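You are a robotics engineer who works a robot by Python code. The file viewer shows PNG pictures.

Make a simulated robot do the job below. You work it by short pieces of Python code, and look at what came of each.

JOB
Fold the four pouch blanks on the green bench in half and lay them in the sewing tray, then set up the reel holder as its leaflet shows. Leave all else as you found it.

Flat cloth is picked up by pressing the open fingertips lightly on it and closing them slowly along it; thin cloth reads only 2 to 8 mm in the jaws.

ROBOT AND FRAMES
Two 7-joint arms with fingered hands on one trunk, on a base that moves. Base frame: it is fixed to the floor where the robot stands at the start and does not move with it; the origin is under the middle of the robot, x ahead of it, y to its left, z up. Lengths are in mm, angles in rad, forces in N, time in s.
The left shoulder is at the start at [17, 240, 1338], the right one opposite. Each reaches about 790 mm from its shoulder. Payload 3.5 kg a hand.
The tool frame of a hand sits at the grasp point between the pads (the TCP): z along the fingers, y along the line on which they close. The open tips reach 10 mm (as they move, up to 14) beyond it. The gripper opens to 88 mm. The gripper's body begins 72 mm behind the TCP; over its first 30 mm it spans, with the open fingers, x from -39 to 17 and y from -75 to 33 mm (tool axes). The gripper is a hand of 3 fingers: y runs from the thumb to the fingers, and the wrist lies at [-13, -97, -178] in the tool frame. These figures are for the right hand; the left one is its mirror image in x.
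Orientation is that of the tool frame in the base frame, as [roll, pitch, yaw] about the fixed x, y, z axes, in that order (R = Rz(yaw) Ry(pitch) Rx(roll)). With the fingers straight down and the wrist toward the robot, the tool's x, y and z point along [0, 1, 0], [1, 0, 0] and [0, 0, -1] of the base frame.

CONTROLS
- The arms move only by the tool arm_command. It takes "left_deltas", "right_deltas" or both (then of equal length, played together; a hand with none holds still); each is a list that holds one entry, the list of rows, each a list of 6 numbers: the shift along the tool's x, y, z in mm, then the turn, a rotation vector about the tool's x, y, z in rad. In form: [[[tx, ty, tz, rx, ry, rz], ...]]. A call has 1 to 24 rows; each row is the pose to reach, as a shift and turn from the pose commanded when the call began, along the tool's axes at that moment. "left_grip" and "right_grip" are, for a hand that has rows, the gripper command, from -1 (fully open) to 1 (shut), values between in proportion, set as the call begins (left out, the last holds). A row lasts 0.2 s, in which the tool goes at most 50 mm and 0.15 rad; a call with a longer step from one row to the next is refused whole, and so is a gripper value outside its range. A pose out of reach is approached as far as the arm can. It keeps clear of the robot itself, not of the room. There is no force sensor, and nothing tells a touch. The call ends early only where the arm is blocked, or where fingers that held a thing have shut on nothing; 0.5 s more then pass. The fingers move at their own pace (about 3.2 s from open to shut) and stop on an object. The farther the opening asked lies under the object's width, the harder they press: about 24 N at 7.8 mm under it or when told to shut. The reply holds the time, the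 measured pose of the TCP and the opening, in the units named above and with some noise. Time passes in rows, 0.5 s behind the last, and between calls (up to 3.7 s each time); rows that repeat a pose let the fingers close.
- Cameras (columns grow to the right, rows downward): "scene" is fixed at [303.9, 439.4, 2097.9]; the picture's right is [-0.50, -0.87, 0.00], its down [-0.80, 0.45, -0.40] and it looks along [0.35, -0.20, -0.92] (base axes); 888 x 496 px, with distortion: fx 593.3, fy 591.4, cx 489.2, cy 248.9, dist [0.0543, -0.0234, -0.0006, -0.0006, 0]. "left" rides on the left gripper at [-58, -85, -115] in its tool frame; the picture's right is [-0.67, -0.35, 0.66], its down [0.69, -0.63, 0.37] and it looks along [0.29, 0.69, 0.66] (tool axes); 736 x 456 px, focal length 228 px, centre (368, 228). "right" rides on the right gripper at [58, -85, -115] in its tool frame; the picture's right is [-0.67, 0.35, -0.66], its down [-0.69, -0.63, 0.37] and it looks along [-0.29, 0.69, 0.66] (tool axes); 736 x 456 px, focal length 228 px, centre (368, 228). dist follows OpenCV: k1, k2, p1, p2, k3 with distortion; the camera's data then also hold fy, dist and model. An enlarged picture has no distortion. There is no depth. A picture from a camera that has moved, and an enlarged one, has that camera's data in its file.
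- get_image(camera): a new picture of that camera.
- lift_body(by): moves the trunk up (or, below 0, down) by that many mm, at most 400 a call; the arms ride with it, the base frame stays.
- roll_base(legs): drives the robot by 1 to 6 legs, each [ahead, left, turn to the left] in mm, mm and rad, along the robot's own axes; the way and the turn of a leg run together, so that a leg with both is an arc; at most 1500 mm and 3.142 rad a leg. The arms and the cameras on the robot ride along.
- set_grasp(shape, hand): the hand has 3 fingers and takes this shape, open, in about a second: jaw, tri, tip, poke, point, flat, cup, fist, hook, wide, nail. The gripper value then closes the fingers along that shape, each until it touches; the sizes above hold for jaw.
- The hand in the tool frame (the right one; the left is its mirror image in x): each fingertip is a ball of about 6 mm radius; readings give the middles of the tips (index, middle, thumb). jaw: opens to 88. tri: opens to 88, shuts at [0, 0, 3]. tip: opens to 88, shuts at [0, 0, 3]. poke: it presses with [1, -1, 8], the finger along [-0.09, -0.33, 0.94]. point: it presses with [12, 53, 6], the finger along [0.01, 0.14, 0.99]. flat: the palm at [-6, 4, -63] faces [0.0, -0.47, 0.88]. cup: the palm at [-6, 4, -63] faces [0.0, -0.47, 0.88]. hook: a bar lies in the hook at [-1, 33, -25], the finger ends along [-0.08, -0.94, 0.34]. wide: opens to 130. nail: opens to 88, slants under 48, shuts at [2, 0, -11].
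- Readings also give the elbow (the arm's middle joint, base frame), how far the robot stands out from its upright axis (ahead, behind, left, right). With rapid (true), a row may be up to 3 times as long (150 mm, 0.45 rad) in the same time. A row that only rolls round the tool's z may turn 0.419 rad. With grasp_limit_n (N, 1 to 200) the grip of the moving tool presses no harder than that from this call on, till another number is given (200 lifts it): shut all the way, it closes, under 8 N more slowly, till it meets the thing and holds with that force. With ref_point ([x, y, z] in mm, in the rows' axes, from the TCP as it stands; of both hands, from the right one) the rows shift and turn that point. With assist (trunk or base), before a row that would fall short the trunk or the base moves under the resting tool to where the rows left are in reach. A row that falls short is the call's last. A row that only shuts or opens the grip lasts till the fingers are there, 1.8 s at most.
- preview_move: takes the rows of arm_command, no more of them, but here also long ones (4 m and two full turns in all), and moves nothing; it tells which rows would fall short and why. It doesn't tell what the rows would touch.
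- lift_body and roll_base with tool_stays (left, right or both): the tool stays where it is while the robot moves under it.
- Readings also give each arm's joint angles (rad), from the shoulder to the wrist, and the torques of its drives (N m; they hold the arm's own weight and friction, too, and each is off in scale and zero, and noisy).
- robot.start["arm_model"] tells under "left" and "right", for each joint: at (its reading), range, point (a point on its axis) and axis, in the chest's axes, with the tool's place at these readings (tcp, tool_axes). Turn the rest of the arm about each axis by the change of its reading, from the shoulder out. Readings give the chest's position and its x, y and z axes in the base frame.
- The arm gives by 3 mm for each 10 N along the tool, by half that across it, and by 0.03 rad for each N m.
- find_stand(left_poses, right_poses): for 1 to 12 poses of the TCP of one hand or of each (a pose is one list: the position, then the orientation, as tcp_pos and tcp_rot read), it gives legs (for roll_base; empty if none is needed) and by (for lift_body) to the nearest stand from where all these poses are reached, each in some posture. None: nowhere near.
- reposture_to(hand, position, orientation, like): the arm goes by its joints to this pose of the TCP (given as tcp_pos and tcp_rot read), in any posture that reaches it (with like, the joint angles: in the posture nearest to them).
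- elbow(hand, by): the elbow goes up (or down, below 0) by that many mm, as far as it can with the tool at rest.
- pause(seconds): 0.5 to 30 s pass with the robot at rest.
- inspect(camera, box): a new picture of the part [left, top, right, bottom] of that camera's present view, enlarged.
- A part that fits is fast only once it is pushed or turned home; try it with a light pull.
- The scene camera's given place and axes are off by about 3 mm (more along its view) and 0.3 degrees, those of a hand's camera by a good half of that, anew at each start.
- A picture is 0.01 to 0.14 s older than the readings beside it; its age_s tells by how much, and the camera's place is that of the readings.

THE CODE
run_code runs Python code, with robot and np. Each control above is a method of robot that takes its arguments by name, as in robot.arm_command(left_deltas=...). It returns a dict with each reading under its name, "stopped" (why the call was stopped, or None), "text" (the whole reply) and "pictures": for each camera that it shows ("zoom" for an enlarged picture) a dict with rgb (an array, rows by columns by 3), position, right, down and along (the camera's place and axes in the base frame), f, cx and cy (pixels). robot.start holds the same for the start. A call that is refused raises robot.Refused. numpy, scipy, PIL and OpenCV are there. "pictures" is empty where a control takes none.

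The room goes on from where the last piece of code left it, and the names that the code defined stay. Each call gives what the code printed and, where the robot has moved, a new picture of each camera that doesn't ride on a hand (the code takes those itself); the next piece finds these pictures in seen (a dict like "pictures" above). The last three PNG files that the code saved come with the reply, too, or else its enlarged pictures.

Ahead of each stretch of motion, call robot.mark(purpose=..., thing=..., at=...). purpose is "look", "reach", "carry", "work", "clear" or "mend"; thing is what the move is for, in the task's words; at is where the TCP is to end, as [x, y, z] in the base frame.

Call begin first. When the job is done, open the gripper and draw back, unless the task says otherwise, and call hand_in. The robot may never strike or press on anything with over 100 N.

Request:
begin()

```text
The code runs in /workdir/runs/start0.
t: 0.0
left_tcp_pos: [280.5, -7.8, 983.7]
left_tcp_rot: [3.142, -0.002, 1.571]
left_opening: 87.6
left_shape: jaw
left_fingertips: [[-5.3, 48.5, 1.5], [9.8, 49.9, 2.6], [-0.1, -49.9, 0.5]]
left_joint angles: [0.265, 0.157, -1.079, 2.126, 0.534, -2.299, 1.904]
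left_joint torques: [4.18, -4.76, 0.82, 3.92, -0.3, -0.09, -0.04]
left_elbow: [105.0, 258.0, 1049.0]
right_tcp_pos: [375.0, -416.7, 1044.2]
right_tcp_rot: [-3.14, 0.0, 1.571]
right_opening: 87.6
right_shape: jaw
right_fingertips: [[4.7, 48.5, 1.6], [-9.5, 49.4, 2.7], [-0.7, -50.5, 0.8]]
right_joint angles: [-0.154, 1.037, 0.098, 2.082, 1.227, -1.36, 0.761]
right_joint torques: [3.61, 9.18, 5.67, 3.24, -0.12, 0.27, 0.15]
right_elbow: [2.0, -501.0, 1185.0]
trunk travel left (down, up): [-410.0, 44.0]
robot x, y, heading: [-1.2, -0.9, 0.001]
stands out: [440.0, 260.0, 330.0, 580.0]
chest position: [-27.1, -1.4, 1336.5]
chest axes: [[1.0, 0.0, -0.007], [0.0, 1.0, 0.0011], [0.007, -0.0011, 1.0]]
at 0 s; pictures: scene
```

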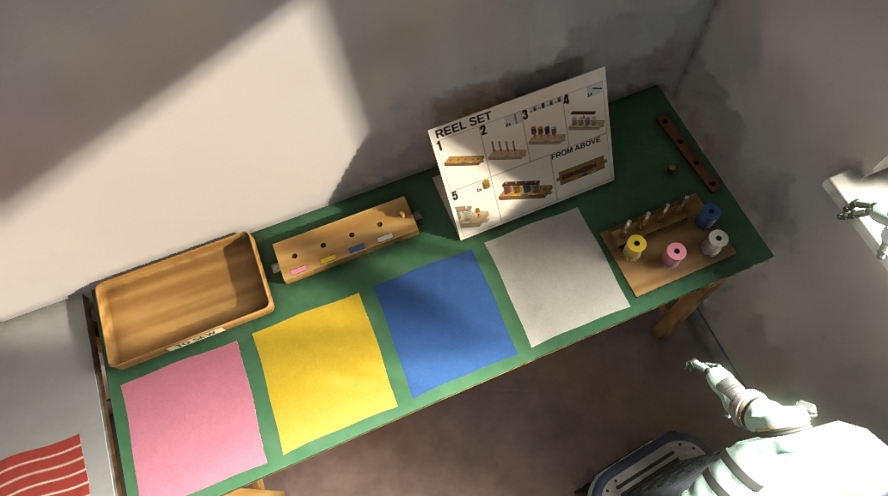

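```python
print(robot.start.keys())
for k,v in robot.start.items():
    if k not in('pictures',): print(k, v)
p=robot.start['pictures']['scene']
print({k:v for k,v in p.items() if k!='rgb'})
r=robot.inspect(camera='scene',box=[420,55,630,245])
print(r['text'])
r=robot.inspect(camera='scene',box=[585,100,785,305])
r=robot.inspect(camera='scene',box=[260,180,440,300])
```

```text
dict_keys(['stopped', 'text', 't', 'left_tcp_pos', 'left_tcp_rot', 'left_opening', 'left_shape', 'left_fingertips', 'left_joint angles', 'left_joint torques', 'left_elbow', 'right_tcp_pos', 'right_tcp_rot', 'right_opening', 'right_shape', 'right_fingertips', 'right_joint angles', 'right_joint torques', 'right_elbow', 'trunk travel left (down, up)', 'robot x, y, heading', 'stands out', 'chest position', 'chest axes', 'pictures', 'arm_model'])
stopped None
text t: 0.0
left_tcp_pos: [280.5, -7.8, 983.7]
left_tcp_rot: [3.142, -0.002, 1.571]
left_opening: 87.6
left_shape: jaw
left_fingertips: [[-5.3, 48.5, 1.5], [9.8, 49.9, 2.6], [-0.1, -49.9, 0.5]]
left_joint angles: [0.265, 0.157, -1.079, 2.126, 0.534, -2.299, 1.904]
left_joint torques: [4.18, -4.76, 0.82, 3.92, -0.3, -0.09, -0.04]
left_elbow: [105.0, 258.0, 1049.0]
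right_tcp_pos: [375.0, -416.7, 1044.2]
right_tcp_rot: [-3.14, 0.0, 1.571]
right_opening: 87.6
right_shape: jaw
right_fingertips: [[4.7, 48.5, 1.6], [-9.5, 49.4, 2.7], [-0.7, -50.5, 0.8]]
right_joint angles: [-0.154, 1.037, 0.098, 2.082, 1.227, -1.36, 0.761]
right_joint torques: [3.61, 9.18, 5.67, 3.24, -0.12, 0.27, 0.15]
right_elbow: [2.0, -501.0, 1185.0]
trunk travel left (down, up): [-410.0, 44.0]
robot x, y, heading: [-1.2, -0.9, 0.001]
stands out: [440.0, 260.0, 330.0, 580.0]
chest position: [-27.1, -1.4, 1336.5]
chest axes: [[1.0, 0.0, -0.007], [0.0, 1.0, 0.0011], [0.007, -0.0011, 1.0]]
t 0.0
left_tcp_pos [280.5, -7.8, 983.7]
left_tcp_rot [3.142, -0.002, 1.571]
left_opening 87.6
left_shape jaw
left_fingertips [[-5.3, 48.5, 1.5], [9.8, 49.9, 2.6], [-0.1, -49.9, 0.5]]
left_joint angles [0.265, 0.157, -1.079, 2.126, 0.534, -2.299, 1.904]
left_joint torques [4.18, -4.76, 0.82, 3.92, -0.3, -0.09, -0.04]
left_elbow [105.0, 258.0, 1049.0]
right_tcp_pos [375.0, -416.7, 1044.2]
right_tcp_rot [-3.14, 0.0, 1.571]
right_opening 87.6
right_shape jaw
right_fingertips [[4.7, 48.5, 1.6], [-9.5, 49.4, 2.7], [-0.7, -50.5, 0.8]]
right_joint angles [-0.154, 1.037, 0.098, 2.082, 1.227, -1.36, 0.761]
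right_joint torques [3.61, 9.18, 5.67, 3.24, -0.12, 0.27, 0.15]
right_elbow [2.0, -501.0, 1185.0]
trunk travel left (down, up) [-410.0, 44.0]
robot x, y, heading [-1.2, -0.9, 0.001]
stands out [440.0, 260.0, 330.0, 580.0]
chest position [-27.1, -1.4, 1336.5]
chest axes [[1.0, 0.0, -0.007], [0.0, 1.0, 0.0011], [0.007, -0.0011, 1.0]]
arm_model {'left': {'at': [0.26459, 0.15691, -1.07896, 2.12529, 0.5332, -2.29877, 1.90346], 'range': [[-1.15192, 2.96706], [-0.40143, 2.56563], [-2.56563, 2.56563], [0.03491, 2.51327], [-2.86234, 2.86234], [-2.86234, 2.86234], [-3.00197, 3.00197]], 'point': [[39.0, 174.4, 1.0], [44.2, 241.6, 1.6], [67.6, 254.7, -84.7], [134.6, 259.2, -286.6], [167.8, 171.5, -266.1], [211.1, 7.0, -172.1], [244.5, 7.0, -215.8]], 'axis': [[0.0002, -0.9557, -0.2945], [0.965, -0.077, 0.2506], [-0.2596, -0.1451, 0.9548], [-0.8682, -0.398, -0.2965], [-0.2229, 0.8465, -0.4835], [-0.9541, 0.2823, -0.1004], [-0.6079, -0.0005, 0.794]], 'slides': [False, False, False, False, False, False, False], 'tcp': [309.3, -5.6, -349.2], 'tool_axes': [[-0.0005, 1.0, 0.0002], [1.0, 0.0005, 0.0077], [0.0077, 0.0002, -1.0]]}, 'right': {'at': [-0.15376, 1.0362, 0.09721, 2.08148, 1.22784, -1.35926, 0.76166], 'range': [[-1.15192, 2.96706], [-0.40143, 2.56563], [-2.56563, 2.56563], [0.03491, 2.51327], [-2.86234, 2.86234], [-2.86234, 2.86234], [-3.00197, 3.00197]], 'point': [[39.0, -171.6, 1.4], [35.9, -238.9, 1.7], [25.7, -316.4, -43.5], [30.5, -500.1, -150.8], [126.1, -492.3, -146.9], [305.3, -426.8, -109.8], [338.7, -426.9, -153.6]], 'axis': [[-0.0002, -0.955, 0.2965], [-0.9883, 0.0454, 0.1456], [-0.1131, -0.8584, -0.5003], [0.0058, -0.5041, 0.8636], [0.9221, 0.3369, 0.1904], [0.7784, -0.6268, -0.0339], [0.6067, -0.0015, -0.7949]], 'slides': [False, False, False, False, False, False, False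], 'tcp': [403.3, -414.4, -287.1], 'tool_axes': [[0.0002, 1.0, -0.0018], [1.0, -0.0001, 0.0061], [0.0061, -0.0018, -1.0]]}}
{'position': array([ 303.9,  439.4, 2097.9]), 'right': array([-0.496 , -0.8683,  0.    ]), 'down': array([-0.7955,  0.4544, -0.4009]), 'along': array([ 0.3481, -0.1988, -0.9161]), 'f': 593.3, 'cx': 489.2, 'cy': 248.9, 'fy': 591.4, 'dist': array([ 0.0543, -0.0234, -0.0006, -0.0006,  0.    ]), 'model': 'radial', 'age_s': 0.083}
2.63 times; it has an f, cx and cy of its own
at 0 s; pictures: 002_zoom.png, 003_zoom.png, 004_zoom.png
```

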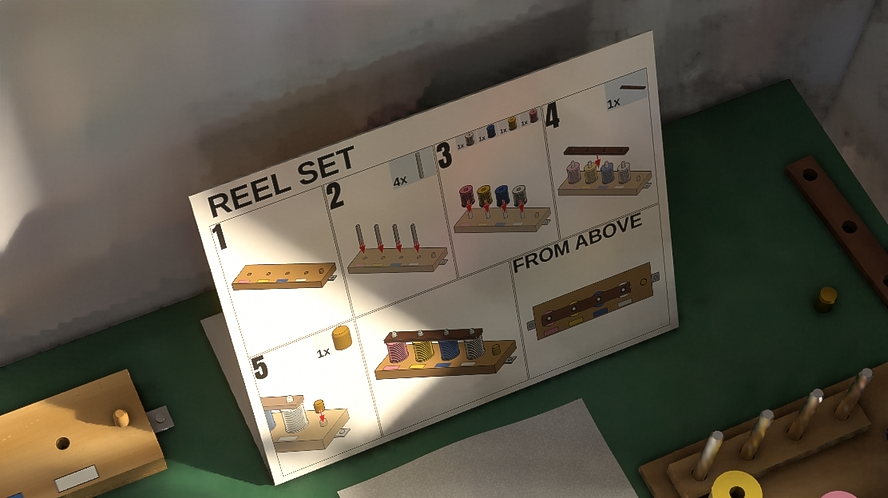

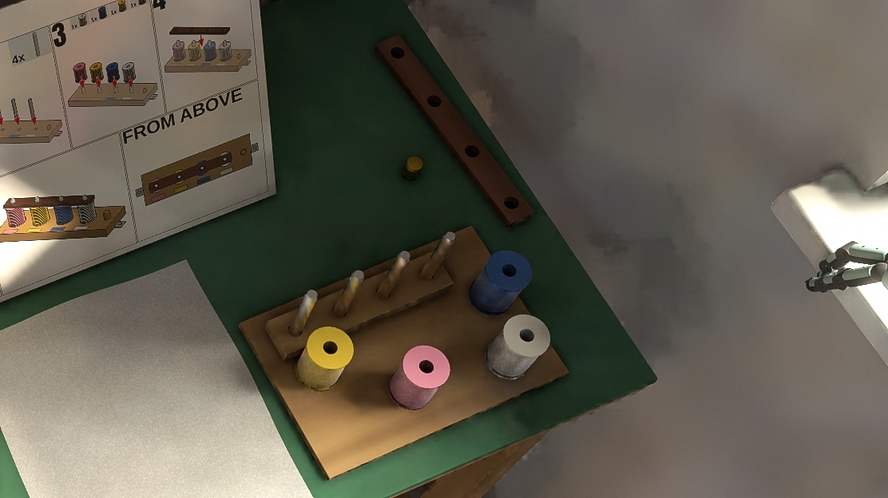

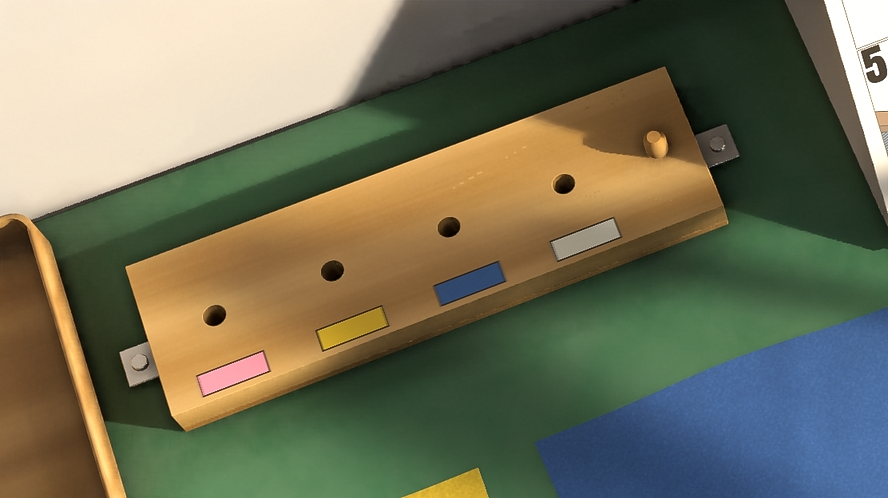

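```python
r=robot.inspect(camera='scene',box=[430,105,535,180])
r=robot.inspect(camera='scene',box=[515,75,615,150])
r=robot.inspect(camera='scene',box=[440,165,560,240])
```

```text
at 0 s; pictures: 005_zoom.png, 006_zoom.png, 007_zoom.png
```

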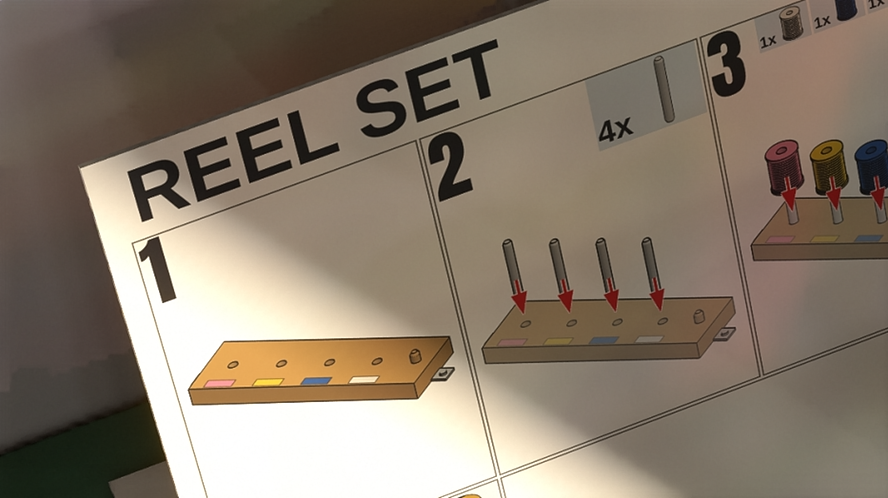

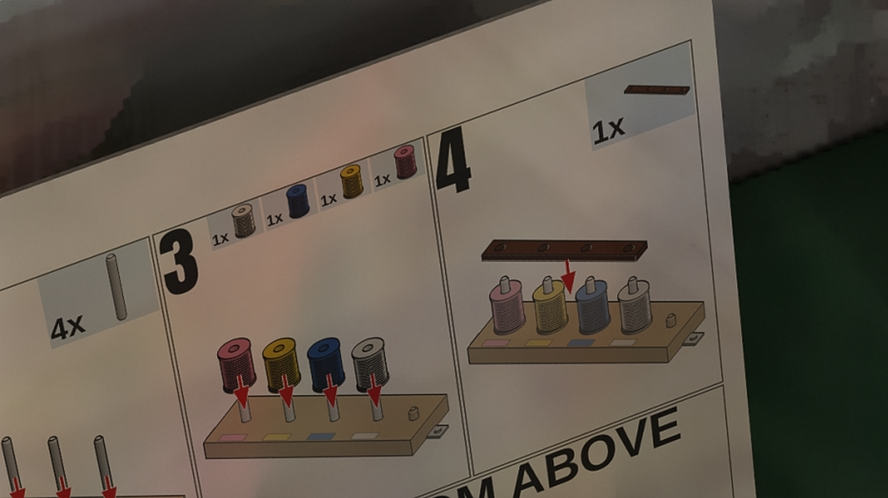

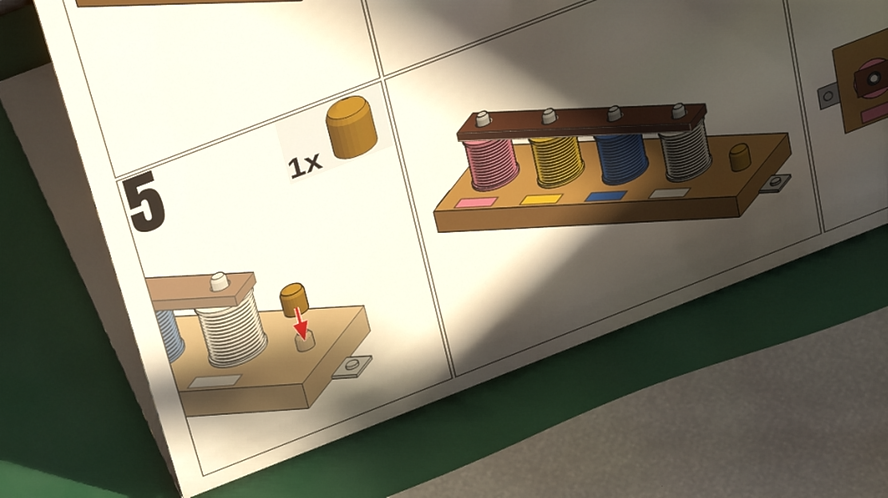

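```python
from PIL import Image
import cv2
def save(p,name): Image.fromarray(p['rgb']).save(name)
a=robot.get_image(camera='left')['pictures']['left']; save(a,'l.png')
b=robot.get_image(camera='right')['pictures']['right']; save(b,'r.png')
print({k:v for k,v in a.items() if k!='rgb'})
print({k:v for k,v in b.items() if k!='rgb'})
r=robot.inspect(camera='scene',box=[70,215,300,385]); save(r['pictures']['zoom'],'z.png')
```

```text
{'position': array([ 195.6,  -67.2, 1099.1]), 'right': array([-0.349 , -0.6684, -0.6568]), 'down': array([-0.6294,  0.6864, -0.3642]), 'along': array([ 0.6943,  0.2864, -0.6603]), 'f': 227.6, 'cx': 368.0, 'cy': 228.0, 'age_s': 0.022}
{'position': array([ 289.9, -358.4, 1159. ]), 'right': array([ 0.3492, -0.6703,  0.6548]), 'down': array([-0.6308, -0.6849, -0.3647]), 'along': array([ 0.6929, -0.2858, -0.662 ]), 'f': 227.6, 'cx': 368.0, 'cy': 228.0, 'age_s': 0.039}
at 0 s; pictures: l.png, r.png, z.png
```

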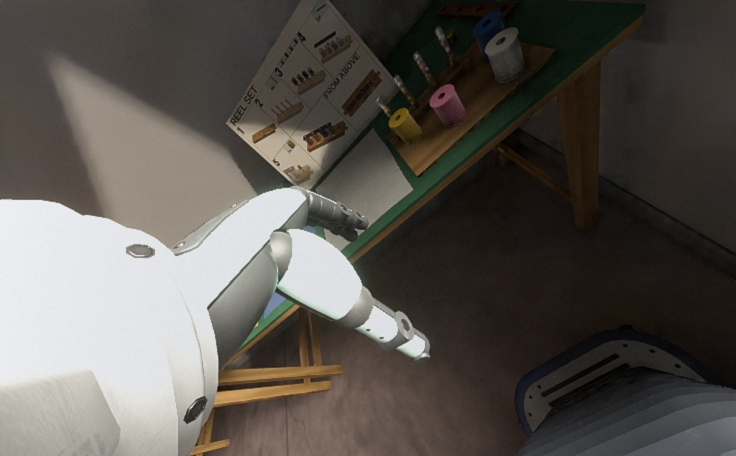

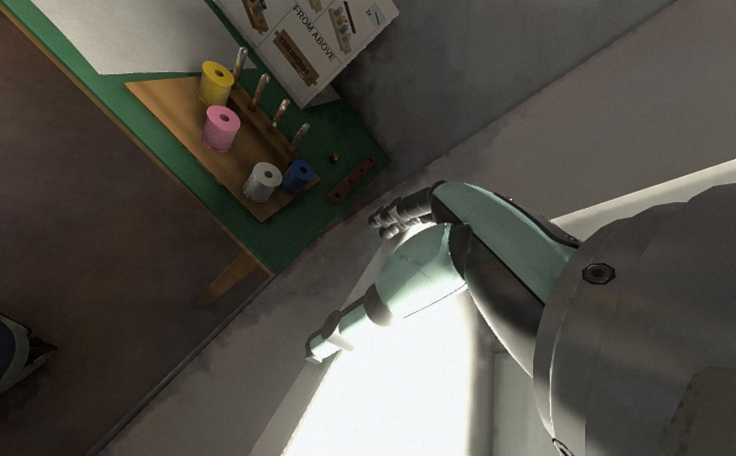

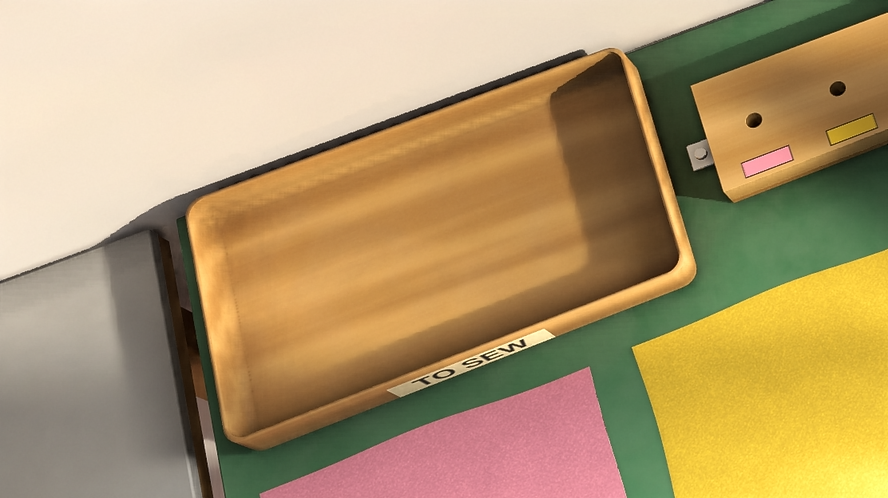

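```python
from scipy.spatial.transform import Rotation as Rot
def ray(p,u,v):
    if 'dist' in p and p.get('dist') is not None and np.any(p['dist']):
        K=np.array([[p['f'],0,p['cx']],[0,p.get('fy',p['f']),p['cy']],[0,0,1]])
        xy=cv2.undistortPoints(np.array([[[u,v]]],float),K,np.array(p['dist'],float))[0,0]
    else:
        xy=np.array([(u-p['cx'])/p['f'],(v-p['cy'])/p.get('fy',p['f'])])
    d=xy[0]*np.array(p['right'])+xy[1]*np.array(p['down'])+np.array(p['along'])
    return np.array(p['position'],float),d/np.linalg.norm(d)
def onz(p,u,v,z):
    o,d=ray(p,u,v); return o+d*(z-o[2])/d[2]
def proj(p,X):
    X=np.atleast_2d(np.array(X,float))-p['position']
    c=np.stack([X@p['right'],X@p['down'],X@p['along']],1)
    x=c[:,0]/c[:,2];y=c[:,1]/c[:,2]
    if 'dist' in p and p.get('dist') is not None and np.any(p['dist']):
        k1,k2,p1,p2,k3=p['dist'];r2=x*x+y*y;s=1+k1*r2+k2*r2**2+k3*r2**3
        x,y=x*s+2*p1*x*y+p2*(r2+2*x*x),y*s+p1*(r2+2*y*y)+2*p2*x*y
    return np.stack([x*p['f']+p['cx'],y*p.get('fy',p['f'])+p['cy']],1).squeeze()
def tri(*obs):
    A=np.zeros((3,3));b=np.zeros(3);R=[]
    for p,u,v in obs:
        o,d=ray(p,u,v);M=np.eye(3)-np.outer(d,d);A+=M;b+=M@o;R.append((o,M))
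    X=np.linalg.solve(A,b)
    return X,[round(float(np.linalg.norm(M@(X-o))),1) for o,M in R]
np.set_printoptions(precision=1,suppress=True,linewidth=160)
S0=robot.start['pictures']['scene']
def zoom(cam,box,name=None):
    p=robot.inspect(camera=cam,box=[int(x) for x in box])['pictures']['zoom']
    if name: save(p,name)
    return p
zs=zoom('scene',[585,150,785,305],'zs.png')
zl=zoom('left',[360,0,660,200],'zl.png')
zr=zoom('right',[110,30,400,290],'zr.png')
print({k:v for k,v in zs.items() if k!='rgb'}, zs['rgb'].shape, zl['rgb'].shape, zr['rgb'].shape)
print(tri((S0,773,256),(b,274,277),(a,645,5)))
```

```text
{'position': array([ 303.9,  439.4, 2097.9]), 'right': array([-0.5, -0.9,  0. ]), 'down': array([-0.8,  0.5, -0.4]), 'along': array([ 0.3, -0.2, -0.9]), 'f': 1905.9, 'cx': -179.5, 'cy': 317.8, 'age_s': 0.083} (498, 888, 3) (456, 736, 3) (456, 736, 3)
(array([ 450.2, -418.9,  779.9]), [6.0, 5.3, 4.5])
at 0 s; pictures: zs.png, zl.png, zr.png
```

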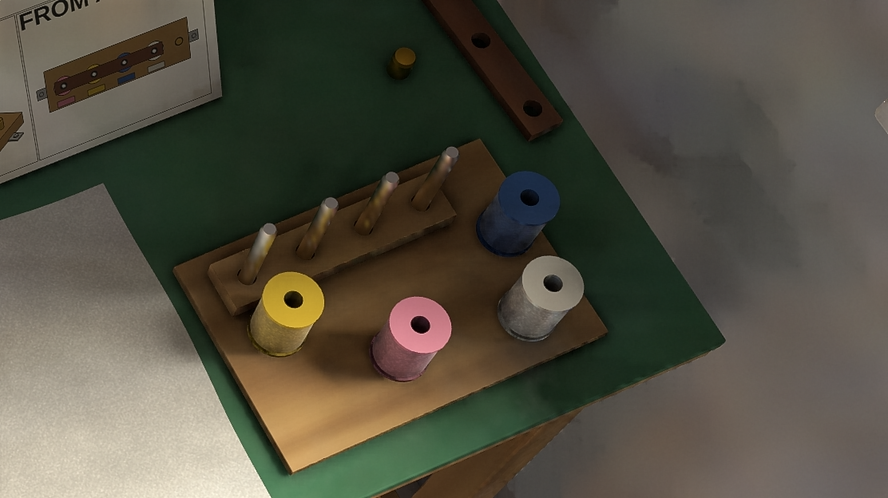

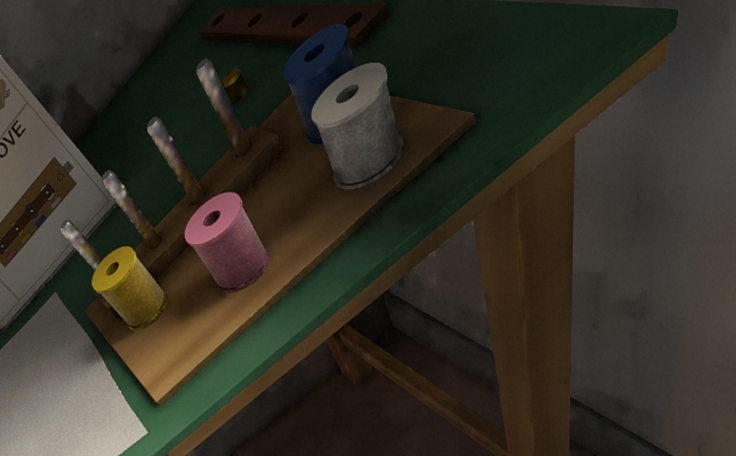

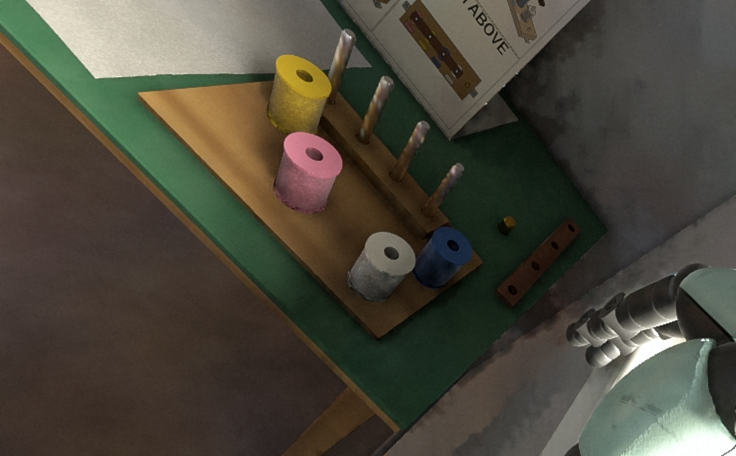

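```python
F={'corner':((725,343),(677,10),(398,430)),
'yel':((293,299),(113,268),(304,76)),
'pink':((420.5,324.5),(212,218),(314,154)),
'white':((553,283.5),(347,94),(391.5,253)),
'blue':((529.5,198),(314,53),(453,245)),
'p1':((269,228),(65,224),(349,33)),
'p2':((331,202),(108,174),(387,80)),
'p3':((391.5,177),(154,121),(424,124)),
'p4':((452,151),(204,63),(459,167)),
'boardNL':((291,472),(159,403),(139,94)),
'boardNR':((607,329),(475,113),(378,336)),
'clothFR':((104,184),(56,293),(370,67)),
'cap':((404,57),(232,77),(509,221)),
'h4':((533,108),(353,18),(512,290)),
'h3':((481,41),(299,19),(535,266)),
}
for k,(s,l,r_) in F.items():
    print(k,tri((zs,*s),(zl,*l),(zr,*r_)), tri((zl,*l),(zr,*r_)))
```

```text
corner (array([ 447.3, -414.4,  785.5]), [6.7, 4.2, 4.7]) (array([ 446.3, -411.3,  783.5]), [2.6, 2.6])
yel (array([ 621.1, -130. ,  846.8]), [4.6, 3.3, 1.5]) (array([ 622. , -127.6,  844.3]), [0.4, 0.4])
pink (array([ 560.1, -196.7,  847.5]), [4.8, 3.9, 1.2]) (array([ 561.9, -194.2,  844. ]), [0.4, 0.4])
white (array([ 539.5, -298.4,  847.3]), [5.3, 4.2, 1.4]) (array([ 542. , -296.4,  843.2]), [0.2, 0.2])
blue (array([ 603. , -326.8,  847. ]), [5.5, 4.2, 1.6]) (array([ 606. , -325.1,  843. ]), [0.3, 0.3])
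p1 (array([ 664.5, -128.9,  885.8]), [5.1, 3.5, 1.9]) (array([ 665. , -126.4,  883.6]), [0.9, 0.9])
p2 (array([ 659.3, -178.7,  886.1]), [5.4, 3.2, 2.6]) (array([ 658.4, -176.3,  884.5]), [0.8, 0.8])
p3 (array([ 654.6, -228. ,  886.2]), [5.3, 3.4, 2.5]) (array([ 654.2, -225.6,  884.5]), [1.0, 1.0])
p4 (array([ 650.4, -278.1,  885.8]), [5.8, 3.4, 2.7]) (array([ 650.3, -275.5,  883.8]), [0.7, 0.7])
boardNL (array([524.5, -76.4, 789.3]), [3.7, 3.6, 0.9]) (array([525.9, -73.7, 785.8]), [1.3, 1.3])
boardNR (array([ 499.3, -341.9,  791.9]), [6.2, 4.2, 2.6]) (array([ 499.7, -339.5,  788.5]), [0.8, 0.8])
clothFR (array([789.9, -88.1, 782.8]), [5.5, 3.9, 1.7]) (array([792.4, -84.9, 779.2]), [0.4, 0.4])
cap (array([ 760.9, -346.1,  801.9]), [6.2, 3.7, 2.9]) (array([ 761.1, -343.6,  799.6]), [1.0, 1.0])
h4 (array([ 677. , -411.2,  793.6]), [6.0, 3.6, 2.6]) (array([ 678.4, -409.2,  790.6]), [0.3, 0.3])
h3 (array([ 746.7, -414.1,  793. ]), [5.8, 3.8, 2.1]) (array([ 749.8, -412.7,  789.3]), [0.3, 0.3])
at 0 s; pictures: none, as the robot has not moved
```

```python
from scipy.optimize import least_squares
def adj(p,x):
    q=dict(p);R=Rot.from_rotvec(x[:3]).as_matrix()
    for k in('right','down','along'): q[k]=R@np.array(p[k])
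    q['position']=np.array(p['position'])+x[3:6]; return q
def fitcams():
    names=list(F)
    def res(x):
        cs=[adj(zs,x[0:6]),adj(zl,x[6:12]),adj(zr,x[12:18])]
        r=[]
        for i,k in enumerate(names):
            X=x[18+3*i:21+3*i]
            for c,uv in zip(cs,F[k]): r+=list((proj(c,X)-uv)/(1.0 if k!='corner' else 3))
        r+=list(x[0:3]/0.004)+list(x[3:6]/3)+list(x[6:9]/0.0025)+list(x[9:12]/1.5)+list(x[12:15]/0.0025)+list(x[15:18]/1.5)
        return np.array(r)
    x0=np.concatenate([np.zeros(18)]+[tri((zl,*F[k][1]),(zr,*F[k][2]))[0] for k in names])
    s=least_squares(res,x0,x_scale=np.concatenate([np.tile([.001]*3+[1]*3,3),np.ones(3*len(names))]))
    return s,names
s,names=fitcams()
print(np.round(s.x[:18].reshape(3,6)*[1000,1000,1000,1,1,1],1), np.sqrt(np.mean(s.fun**2)))
for i,k in enumerate(names): print(k,s.x[18+3*i:21+3*i])
SX=s.x[:6].copy()
def sc(p): return adj(p,SX)
def topview(p,z,x0,x1,y0,y1,res=1.5,grid=100):
    xs=np.arange(x1,x0,-res);ys=np.arange(y1,y0,-res)
    Y,X=np.meshgrid(ys,xs)
    uv=proj(p,np.stack([X.ravel(),Y.ravel(),np.full(X.size,z)],1)).reshape(*X.shape,2).astype(np.float32)
    im=cv2.remap(p['rgb'],uv[...,0],uv[...,1],cv2.INTER_CUBIC)
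    im=np.ascontiguousarray(im)
    if grid:
        ov=im.copy()
        for gx in np.arange(np.ceil(x0/grid)*grid,x1,grid):
            r=int(round((x1-gx)/res));cv2.line(ov,(0,r),(im.shape[1],r),(0,255,255),1);cv2.putText(im,str(int(gx)),(2,r-2),0,0.4,(255,0,0),1)
        for gy in np.arange(np.ceil(y0/grid)*grid,y1,grid):
            c=int(round((y1-gy)/res));cv2.line(ov,(c,0),(c,im.shape[0]),(0,255,255),1);cv2.putText(im,str(int(gy)),(c+2,12),0,0.4,(255,0,0),1)
        im=cv2.addWeighted(im,0.75,ov,0.25,0)
    return im
Image.fromarray(topview(sc(S0),780,300,1150,-600,1400)).save('top.png')
```

```text
[[ 4.3 -0.1  0.9 -0.1  1.2 -1.6]
 [-0.  -0.2 -0.7 -0.5  0.5  1. ]
 [-0.9 -0.1  0.1  0.5 -0.8 -0.6]] 0.49971174523416145
corner [ 449.2 -412.9  782.2]
yel [ 623.9 -127.8  843.1]
pink [ 562.5 -194.9  843.6]
white [ 541.4 -296.9  843.7]
blue [ 604.7 -325.2  844. ]
p1 [ 667.1 -126.7  882.9]
p2 [ 661.7 -176.8  883.3]
p3 [ 656.8 -226.3  883.4]
p4 [ 652.3 -276.6  883.2]
boardNL [527.4 -73.6 784. ]
boardNR [ 501.2 -341.4  787.3]
clothFR [793.2 -85.9 779.1]
cap [ 762.9 -345.   798.8]
h4 [ 678.3 -409.5  791.2]
h3 [ 747.7 -412.   790.9]
at 0 s; pictures: top.png
```

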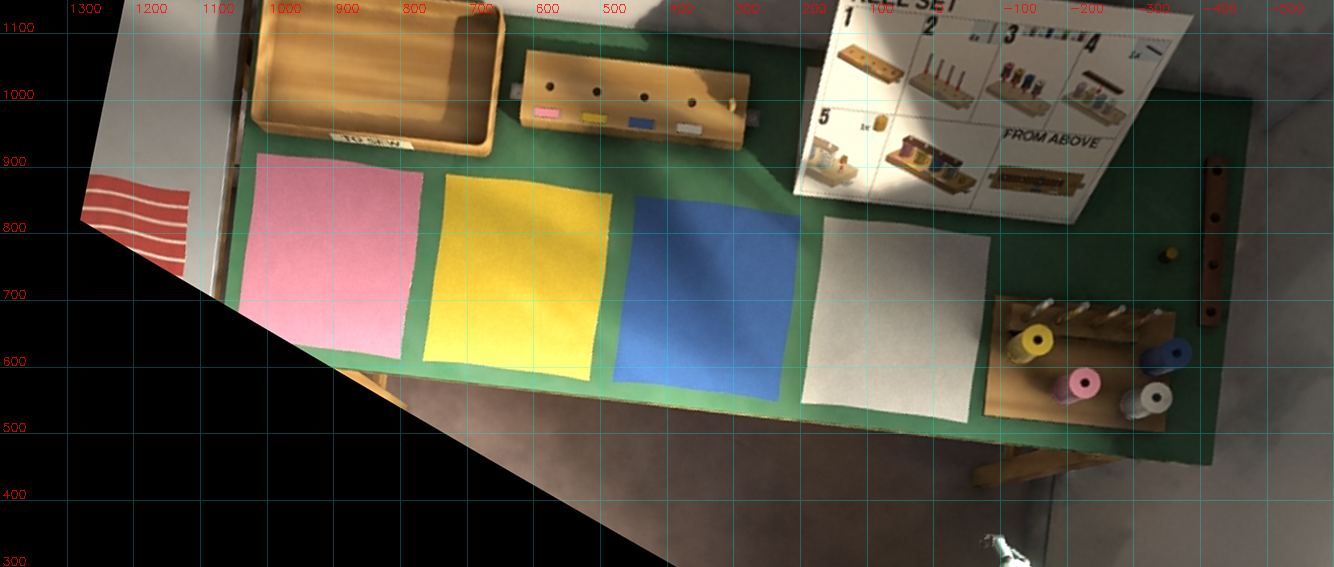

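```python
TH=-0.111
def setB(th):
    global U,V,O,TH
    TH=th;U=np.array([np.cos(th),np.sin(th),0]);V=np.array([-np.sin(th),np.cos(th),0]);O=np.array([450.,-413.,0])
setB(TH)
def W(u,v,z): return O+U*u+V*v+np.array([0,0,z])
def B(X): X=np.array(X,float)-O; return np.array([X@U,X@V,X[2]])
def btop(p,z,u0,u1,v0,v1,res=1.0,grid=50,gamma=1.0):
    us=np.arange(u1,u0,-res);vs=np.arange(v1,v0,-res)
    VV,UU=np.meshgrid(vs,us)
    P=O+UU.ravel()[:,None]*U+VV.ravel()[:,None]*V+np.array([0,0,z])
    uv=proj(p,P).reshape(*UU.shape,2).astype(np.float32)
    behind=((P-p['position'])@p['along']).reshape(UU.shape)<1
    uv[behind]=-10
    im=np.ascontiguousarray(cv2.remap(p['rgb'],uv[...,0],uv[...,1],cv2.INTER_CUBIC))
    if gamma!=1: im=(255*(im/255.)**gamma).astype(np.uint8)
    if grid:
        ov=im.copy()
        for g in np.arange(np.ceil(u0/grid)*grid,u1,grid):
            r=int(round((u1-g)/res));cv2.line(ov,(0,r),(im.shape[1],r),(0,255,255),1)
        for g in np.arange(np.ceil(v0/grid)*grid,v1,grid):
            c=int(round((v1-g)/res));cv2.line(ov,(c,0),(c,im.shape[0]),(0,255,255),1)
        im=cv2.addWeighted(im,0.75,ov,0.25,0)
        for g in np.arange(np.ceil(u0/grid)*grid,u1,grid):
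            r=int(round((u1-g)/res));cv2.putText(im,str(int(g)),(2,r-2),0,0.4,(255,0,0),1)
        for g in np.arange(np.ceil(v0/grid)*grid,v1,grid):
            c=int(round((v1-g)/res));cv2.putText(im,str(int(g)),(c+2,12),0,0.4,(255,0,0),1)
    return im
def show(im,name): Image.fromarray(im).save(name)
z1=sc(zoom('scene',[60,200,460,496])); z2=sc(zoom('scene',[340,170,660,420]))
show(btop(z1,780,-50,650,780,1600,0.8),'t1.png')
show(btop(z2,780,-50,450,250,950,0.7),'t2.png')
z3=zoom('scene',[560,330,888,496],'t3.png')
```

```text
at 0 s; pictures: t1.png, t2.png, t3.png
```

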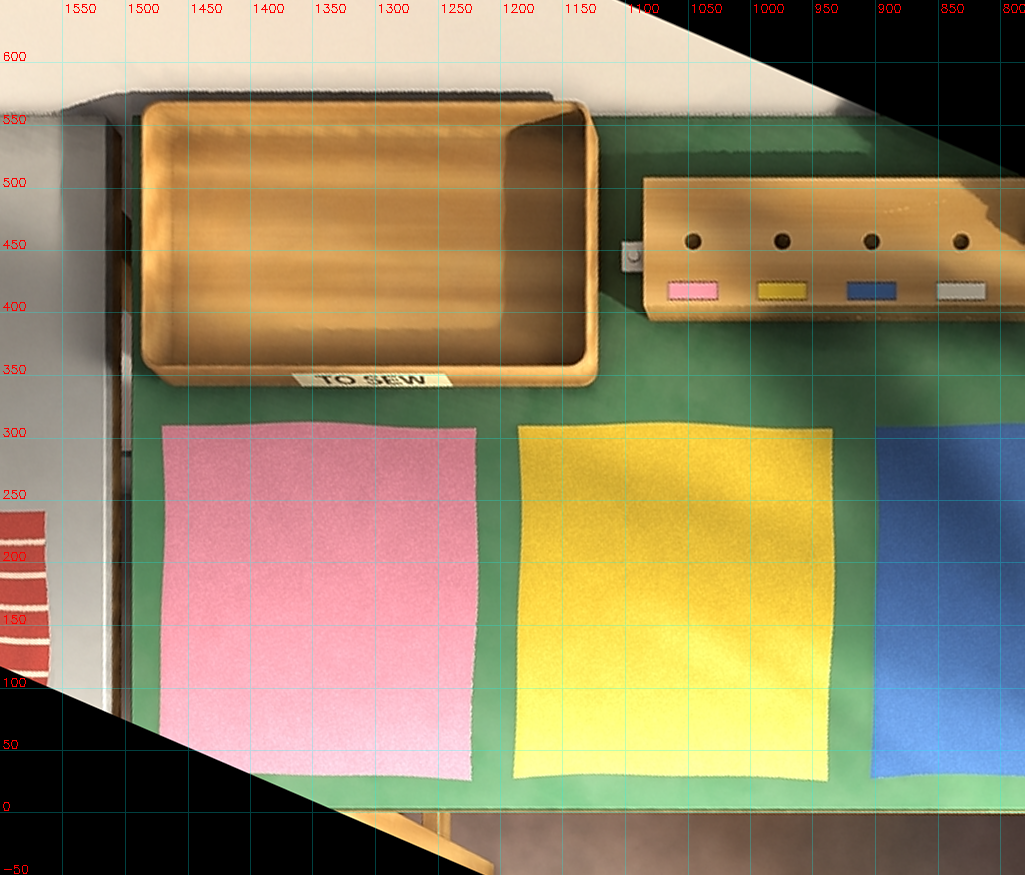

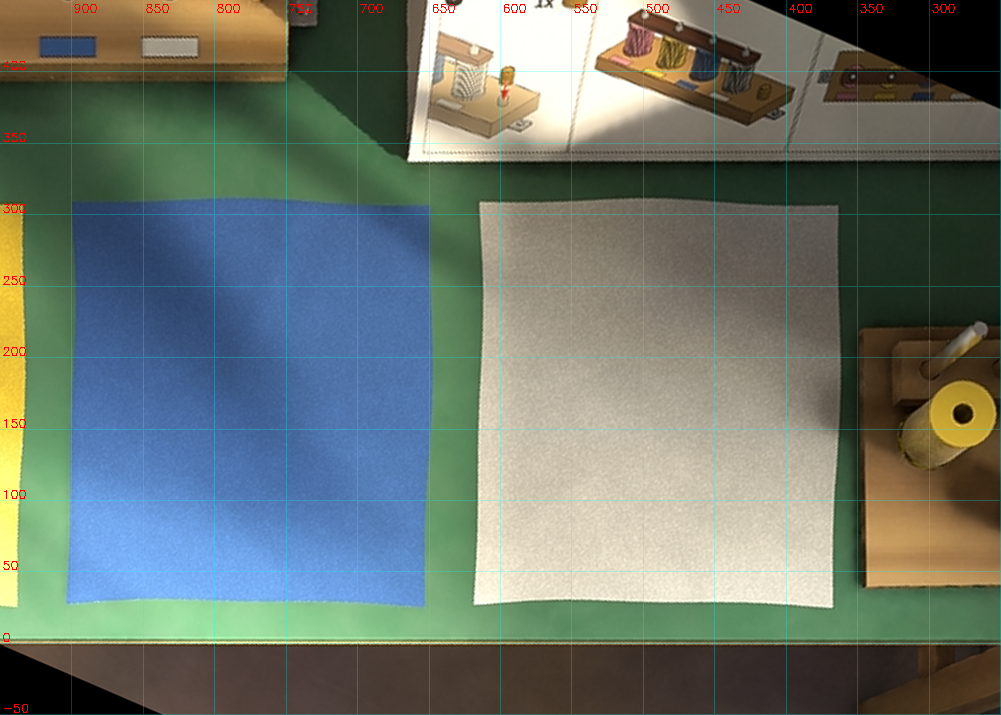

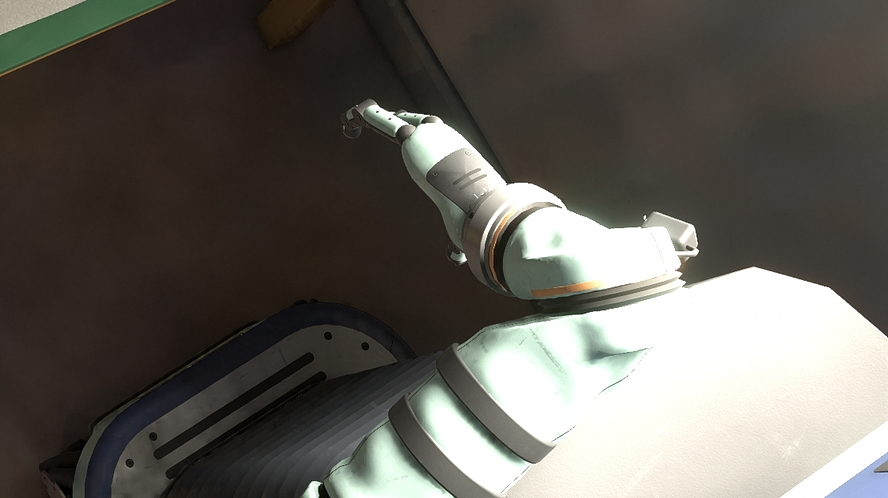

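```python
def Rt(yaw=0,pitch=0,roll=0):
    # fingers down, tool y along the bench's depth; yaw about z, pitch>0 leans the fingertips forward (away), roll about U
    R0=np.stack([V,U,[0,0,-1]],1)
    return Rot.from_rotvec([0,0,yaw]).as_matrix()@Rot.from_rotvec(U*roll).as_matrix()@Rot.from_rotvec(-V*pitch).as_matrix()@R0
def eul(R): return Rot.from_matrix(R).as_euler('xyz')
def pose(u,v,z,R): return [float(x) for x in list(W(u,v,z))+list(eul(R))]
print(Rt(0,0.3).round(2).tolist())
for z in (100,200,300): print(z,[B(onz(sc(z3),*uv,z)).round() for uv in[(100,430),(160,370),(290,303),(410,355)]],[onz(sc(z3),*uv,z).round() for uv in[(100,430),(160,370),(290,303),(410,355)]])
print('leg foot',B(onz(sc(S0),660,334,0)), B(onz(a,585,232,0)),B(onz(a,310,400,0)),B(onz(b,203,305,0)))
for pit in (0,0.3,0.6):
  for uu in (168,380,510):
    r=robot.find_stand(left_poses=[pose(uu,1293+90,790,Rt(0,pit))],right_poses=[pose(uu,1293-90,790,Rt(0,pit))])
    print(pit,uu,r['text'])
```

```text
[[0.11, 0.95, 0.29], [0.99, -0.11, -0.03], [0.0, 0.3, -0.96]]
100 [array([-291.,  498.,  100.]), array([-260.,  405.,  100.]), array([-255.,  230.,  100.]), array([-360.,  132.,  100.])] [array([216., 114., 100.]), array([236.,  18., 100.]), array([ 222., -156.,  100.]), array([ 107., -242.,  100.])]
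200 [array([-288.,  515.,  200.]), array([-259.,  426.,  200.]), array([-254.,  260.,  200.]), array([-354.,  167.,  200.])] [array([221., 131., 200.]), array([239.,  40., 200.]), array([ 226., -126.,  200.]), array([ 116., -208.,  200.])]
300 [array([-285.,  532.,  300.]), array([-258.,  448.,  300.]), array([-254.,  291.,  300.]), array([-348.,  202.,  300.])] [array([225., 147., 300.]), array([243.,  61., 300.]), array([230., -96., 300.]), array([ 126., -173.,  300.])]
leg foot [47.7 46.1  0. ] [36.9 62.2  0. ] [  -8.3 1751.4    0. ] [45.  30.7  0. ]
0 168 legs: [[300.0, 675.0, 0.0]]
by: -200.0
0 380 legs: [[450.0, 675.0, 0.0]]
by: -300.0
0 510 legs: [[450.0, 750.0, 0.0]]
by: -300.0
0.3 168 legs: [[225.0, 675.0, 0.0]]
by: -300.0
0.3 380 legs: [[375.0, 675.0, 0.0]]
by: -300.0
0.3 510 legs: [[450.0, 750.0, 0.0]]
by: -300.0
0.6 168 legs: [[225.0, 675.0, 0.0]]
by: -300.0
0.6 380 legs: [[450.0, 600.0, 0.0]]
by: -300.0
0.6 510 legs: [[450.0, 600.0, 0.0], [0.0, 0.0, 0.262]]
by: -300.0
at 0 s; pictures: scene
```

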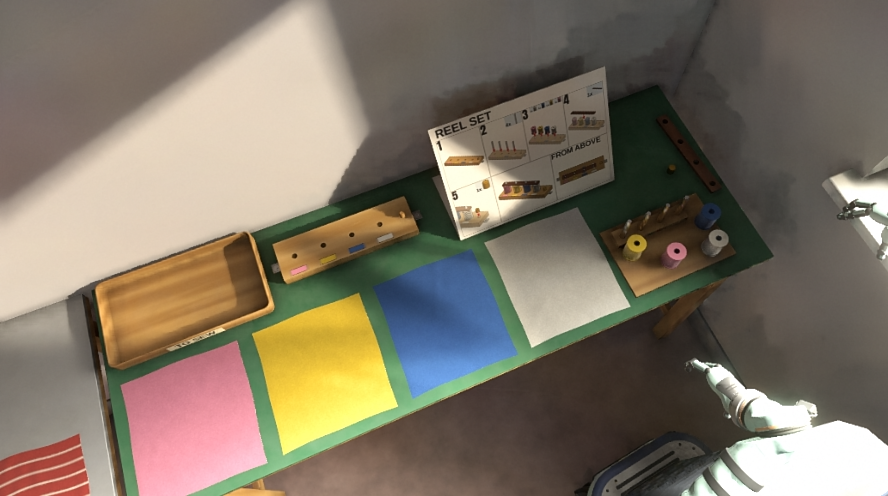

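```python
from scipy.spatial.transform import Slerp
LAST=dict(robot.start); CMD={}
def meas(h,r=None):
    r=r or LAST
    return np.array(r[h+'_tcp_pos'],float),Rot.from_euler('xyz',r[h+'_tcp_rot']).as_matrix()
def sync():
    for h in('left','right'): CMD[h]=meas(h)
sync()
def upd(r):
    global LAST
    LAST=dict(LAST,**{k:v for k,v in r.items() if k!='pictures'}); return r
def rep():
    for h in('left','right'):
        p,R=meas(h);c=CMD[h]
        print(h,'B',B(p),'err',B(p)-B(c[0]),'rot err',np.round(Rot.from_matrix(R@c[1].T).as_rotvec()*1000),'open',LAST[h+'_opening'],'elbow',B(LAST[h+'_elbow']).round(),'q',np.round(LAST[h+'_joint angles'],2).tolist())
    x,y,hd=LAST['robot x, y, heading']
    print('t',LAST['t'],'base',B([x,y,0])[:2],round(hd-TH,3),'chest',B(LAST['chest position']),'bow',round(float(np.arcsin(-LAST['chest axes'][0][2])),3),'out',LAST['stands out'],'travel',LAST['trunk travel left (down, up)'],'stopped',LAST['stopped'])
def seg(p0,R0,p1,R1,n,ease=False):
    s=np.arange(1,n+1)/n
    if ease: s=0.5*s+0.5*(0.5-0.5*np.cos(np.pi*s))
    rv=Rot.from_matrix(R1@R0.T).as_rotvec()
    return [(p0+(p1-p0)*t,Rot.from_rotvec(rv*t).as_matrix()@R0) for t in s]
def nsteps(p0,R0,p1,R1,step=40,ang=0.12):
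    return max(1,int(np.ceil(max(np.linalg.norm(p1-p0)/step,Rot.from_matrix(R1@R0.T).magnitude()/ang)-1e-6)))
def path(h,wps,start=None):
    # wps: (pos,R,n) ; n None -> auto
    p,R=start or CMD[h];out=[]
    for w in wps:
        p1=np.array(w[0],float);R1=R if w[1] is None else w[1]
        n=w[2] if len(w)>2 and w[2] else nsteps(p,R,p1,R1)
        out+=seg(p,R,p1,R1,n);p,R=p1,R1
    return out
def smooth(h,ps,k=1,keep=0):
    P=[CMD[h]]+list(ps)
    for _ in range(k):
        Q=[P[0]]
        for i in range(1,len(P)-1):
            if i>=len(P)-1-keep: Q.append(P[i]);continue
            Q.append((0.25*P[i-1][0]+0.5*P[i][0]+0.25*P[i+1][0],Rot.from_matrix([P[i-1][1],P[i][1],P[i+1][1]]).mean([1,2,1]).as_matrix()))
        P=Q+[P[-1]]
    return P[1:]
def rows(h,ps):
    p0,R0=CMD[h]
    return [[[float(x) for x in list(R0.T@(p-p0))+list(Rot.from_matrix(R0.T@R).as_rotvec())] for p,R in ps]]
def grip(mm): return float(np.clip(1-2*mm/88.,-1,1))
def prev(left=None,right=None):
    kw={}
    if left: kw['left_deltas']=rows('left',left)
    if right: kw['right_deltas']=rows('right',right)
    r=robot.preview_move(**kw);print(r['text']);return r
def go(left=None,right=None,lg=None,rg=None,quiet=False,**kw):
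    P={h:list(v) for h,v in(('left',left),('right',right)) if v}
    n=max(len(v) for v in P.values())
    for h in P: P[h]+=[P[h][-1]]*(n-len(P[h]))
    nch=int(np.ceil(n/24));sz=int(np.ceil(n/nch))
    for i in range(0,n,sz):
        k=dict(kw)
        for h in P: k[h+'_deltas']=rows(h,P[h][i:i+sz])
        if i==0:
            if lg is not None: k['left_grip']=lg
            if rg is not None: k['right_grip']=rg
        r=upd(robot.arm_command(**k))
        for h in P: CMD[h]=P[h][i:i+sz][-1]
        if r['stopped']:
            print('STOPPED',r['text']);sync();break
    if not quiet: rep()
    return r
pl=path('left',[([400,95,1110],Rot.from_euler('xyz',[np.pi,0,np.pi/2]).as_matrix(),9)])
pr=path('right',[([400,-95,1110],Rot.from_euler('xyz',[np.pi,0,np.pi/2]).as_matrix(),9)])
r=prev(pl,pr);print({k:v for k,v in r.items() if k not in('text','pictures')})
for z in (700,800,900): print(onz(sc(S0),823,183,z))
# arm model
AM=robot.start['arm_model']
def fk(h,q):
    m=AM[h];T=np.eye(4);pts=[];axs=[]
    for i in range(7):
        a_=np.array(m['axis'][i]);a_=a_/np.linalg.norm(a_);pt=np.array(m['point'][i])
        pts.append(T[:3,:3]@pt+T[:3,3]);axs.append(T[:3,:3]@a_)
        R=Rot.from_rotvec(a_*(q[i]-m['at'][i])).as_matrix();M=np.eye(4);M[:3,:3]=R;M[:3,3]=pt-R@pt;T=T@M
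    return T[:3,:3]@np.array(m['tcp'])+T[:3,3],T[:3,:3]@np.array(m['tool_axes']).T,np.array(pts),np.array(axs)
for q4 in (0.035,0.3,0.5,0.8,2.5):
    q=np.array(AM['right']['at']);q[3]=q4;_,_,pts,_=fk('right',q);print(q4,np.linalg.norm(pts[5]-pts[1]))
```

```text
every row is in reach
left fingertips at the last pose, as now bent (base frame): [[448.0, 91.0, 1109.0], [449.0, 105.0, 1108.0], [349.0, 96.0, 1110.0]]
right fingertips at the last pose, as now bent (base frame): [[448.0, -89.0, 1110.0], [449.0, -103.0, 1109.0], [349.0, -94.0, 1110.0]]
{'stopped': None, 'every row is in reach': '', 'left fingertips at the last pose, as now bent (base frame)': [[448.0, 91.0, 1109.0], [449.0, 105.0, 1108.0], [349.0, 96.0, 1110.0]], 'right fingertips at the last pose, as now bent (base frame)': [[448.0, -89.0, 1110.0], [449.0, -103.0, 1109.0], [349.0, -94.0, 1110.0]]}
[ 560.5 -718.2  700. ]
[ 542.1 -635.2  800. ]
[ 523.7 -552.2  900. ]
0.035 587.9403910520007
0.3 589.0630354221071
0.5 583.0713237252851
0.8 563.2025710356708
2.5 240.34325817108677
at 0 s; pictures: scene
```

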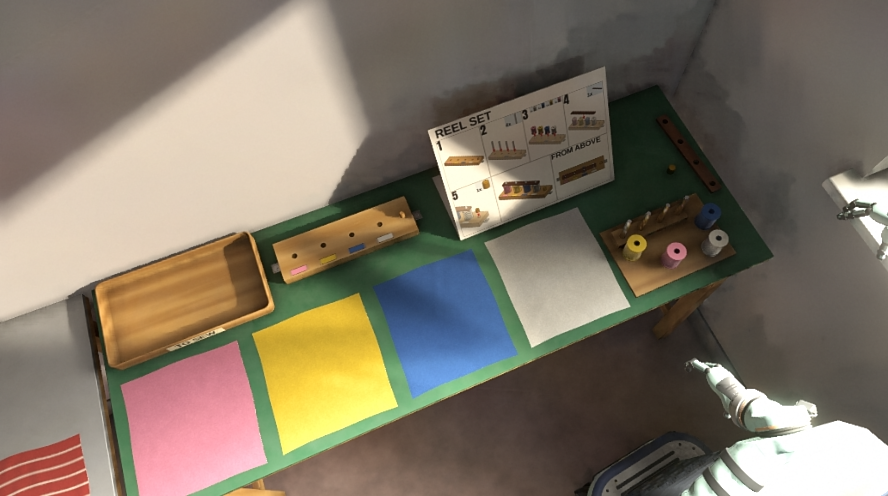

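```python
Z0={}
for k,bx in dict(holdL=[265,225,365,290],holdR=[335,190,435,255],pins=[605,180,715,255],reels=[615,195,745,280],bar=[640,108,740,200],cap=[650,150,700,185],tray=[80,220,290,380],above=[545,135,625,195]).items():
    Z0[k]=zoom('scene',bx)
ZL0=zoom('left',[360,0,540,150]);ZR0=zoom('right',[190,40,390,230])
save(Z0['holdR'],'a.png');save(Z0['bar'],'b.png');save(Z0['pins'],'c.png')
```

```text
at 0 s; pictures: a.png, b.png, c.png
```

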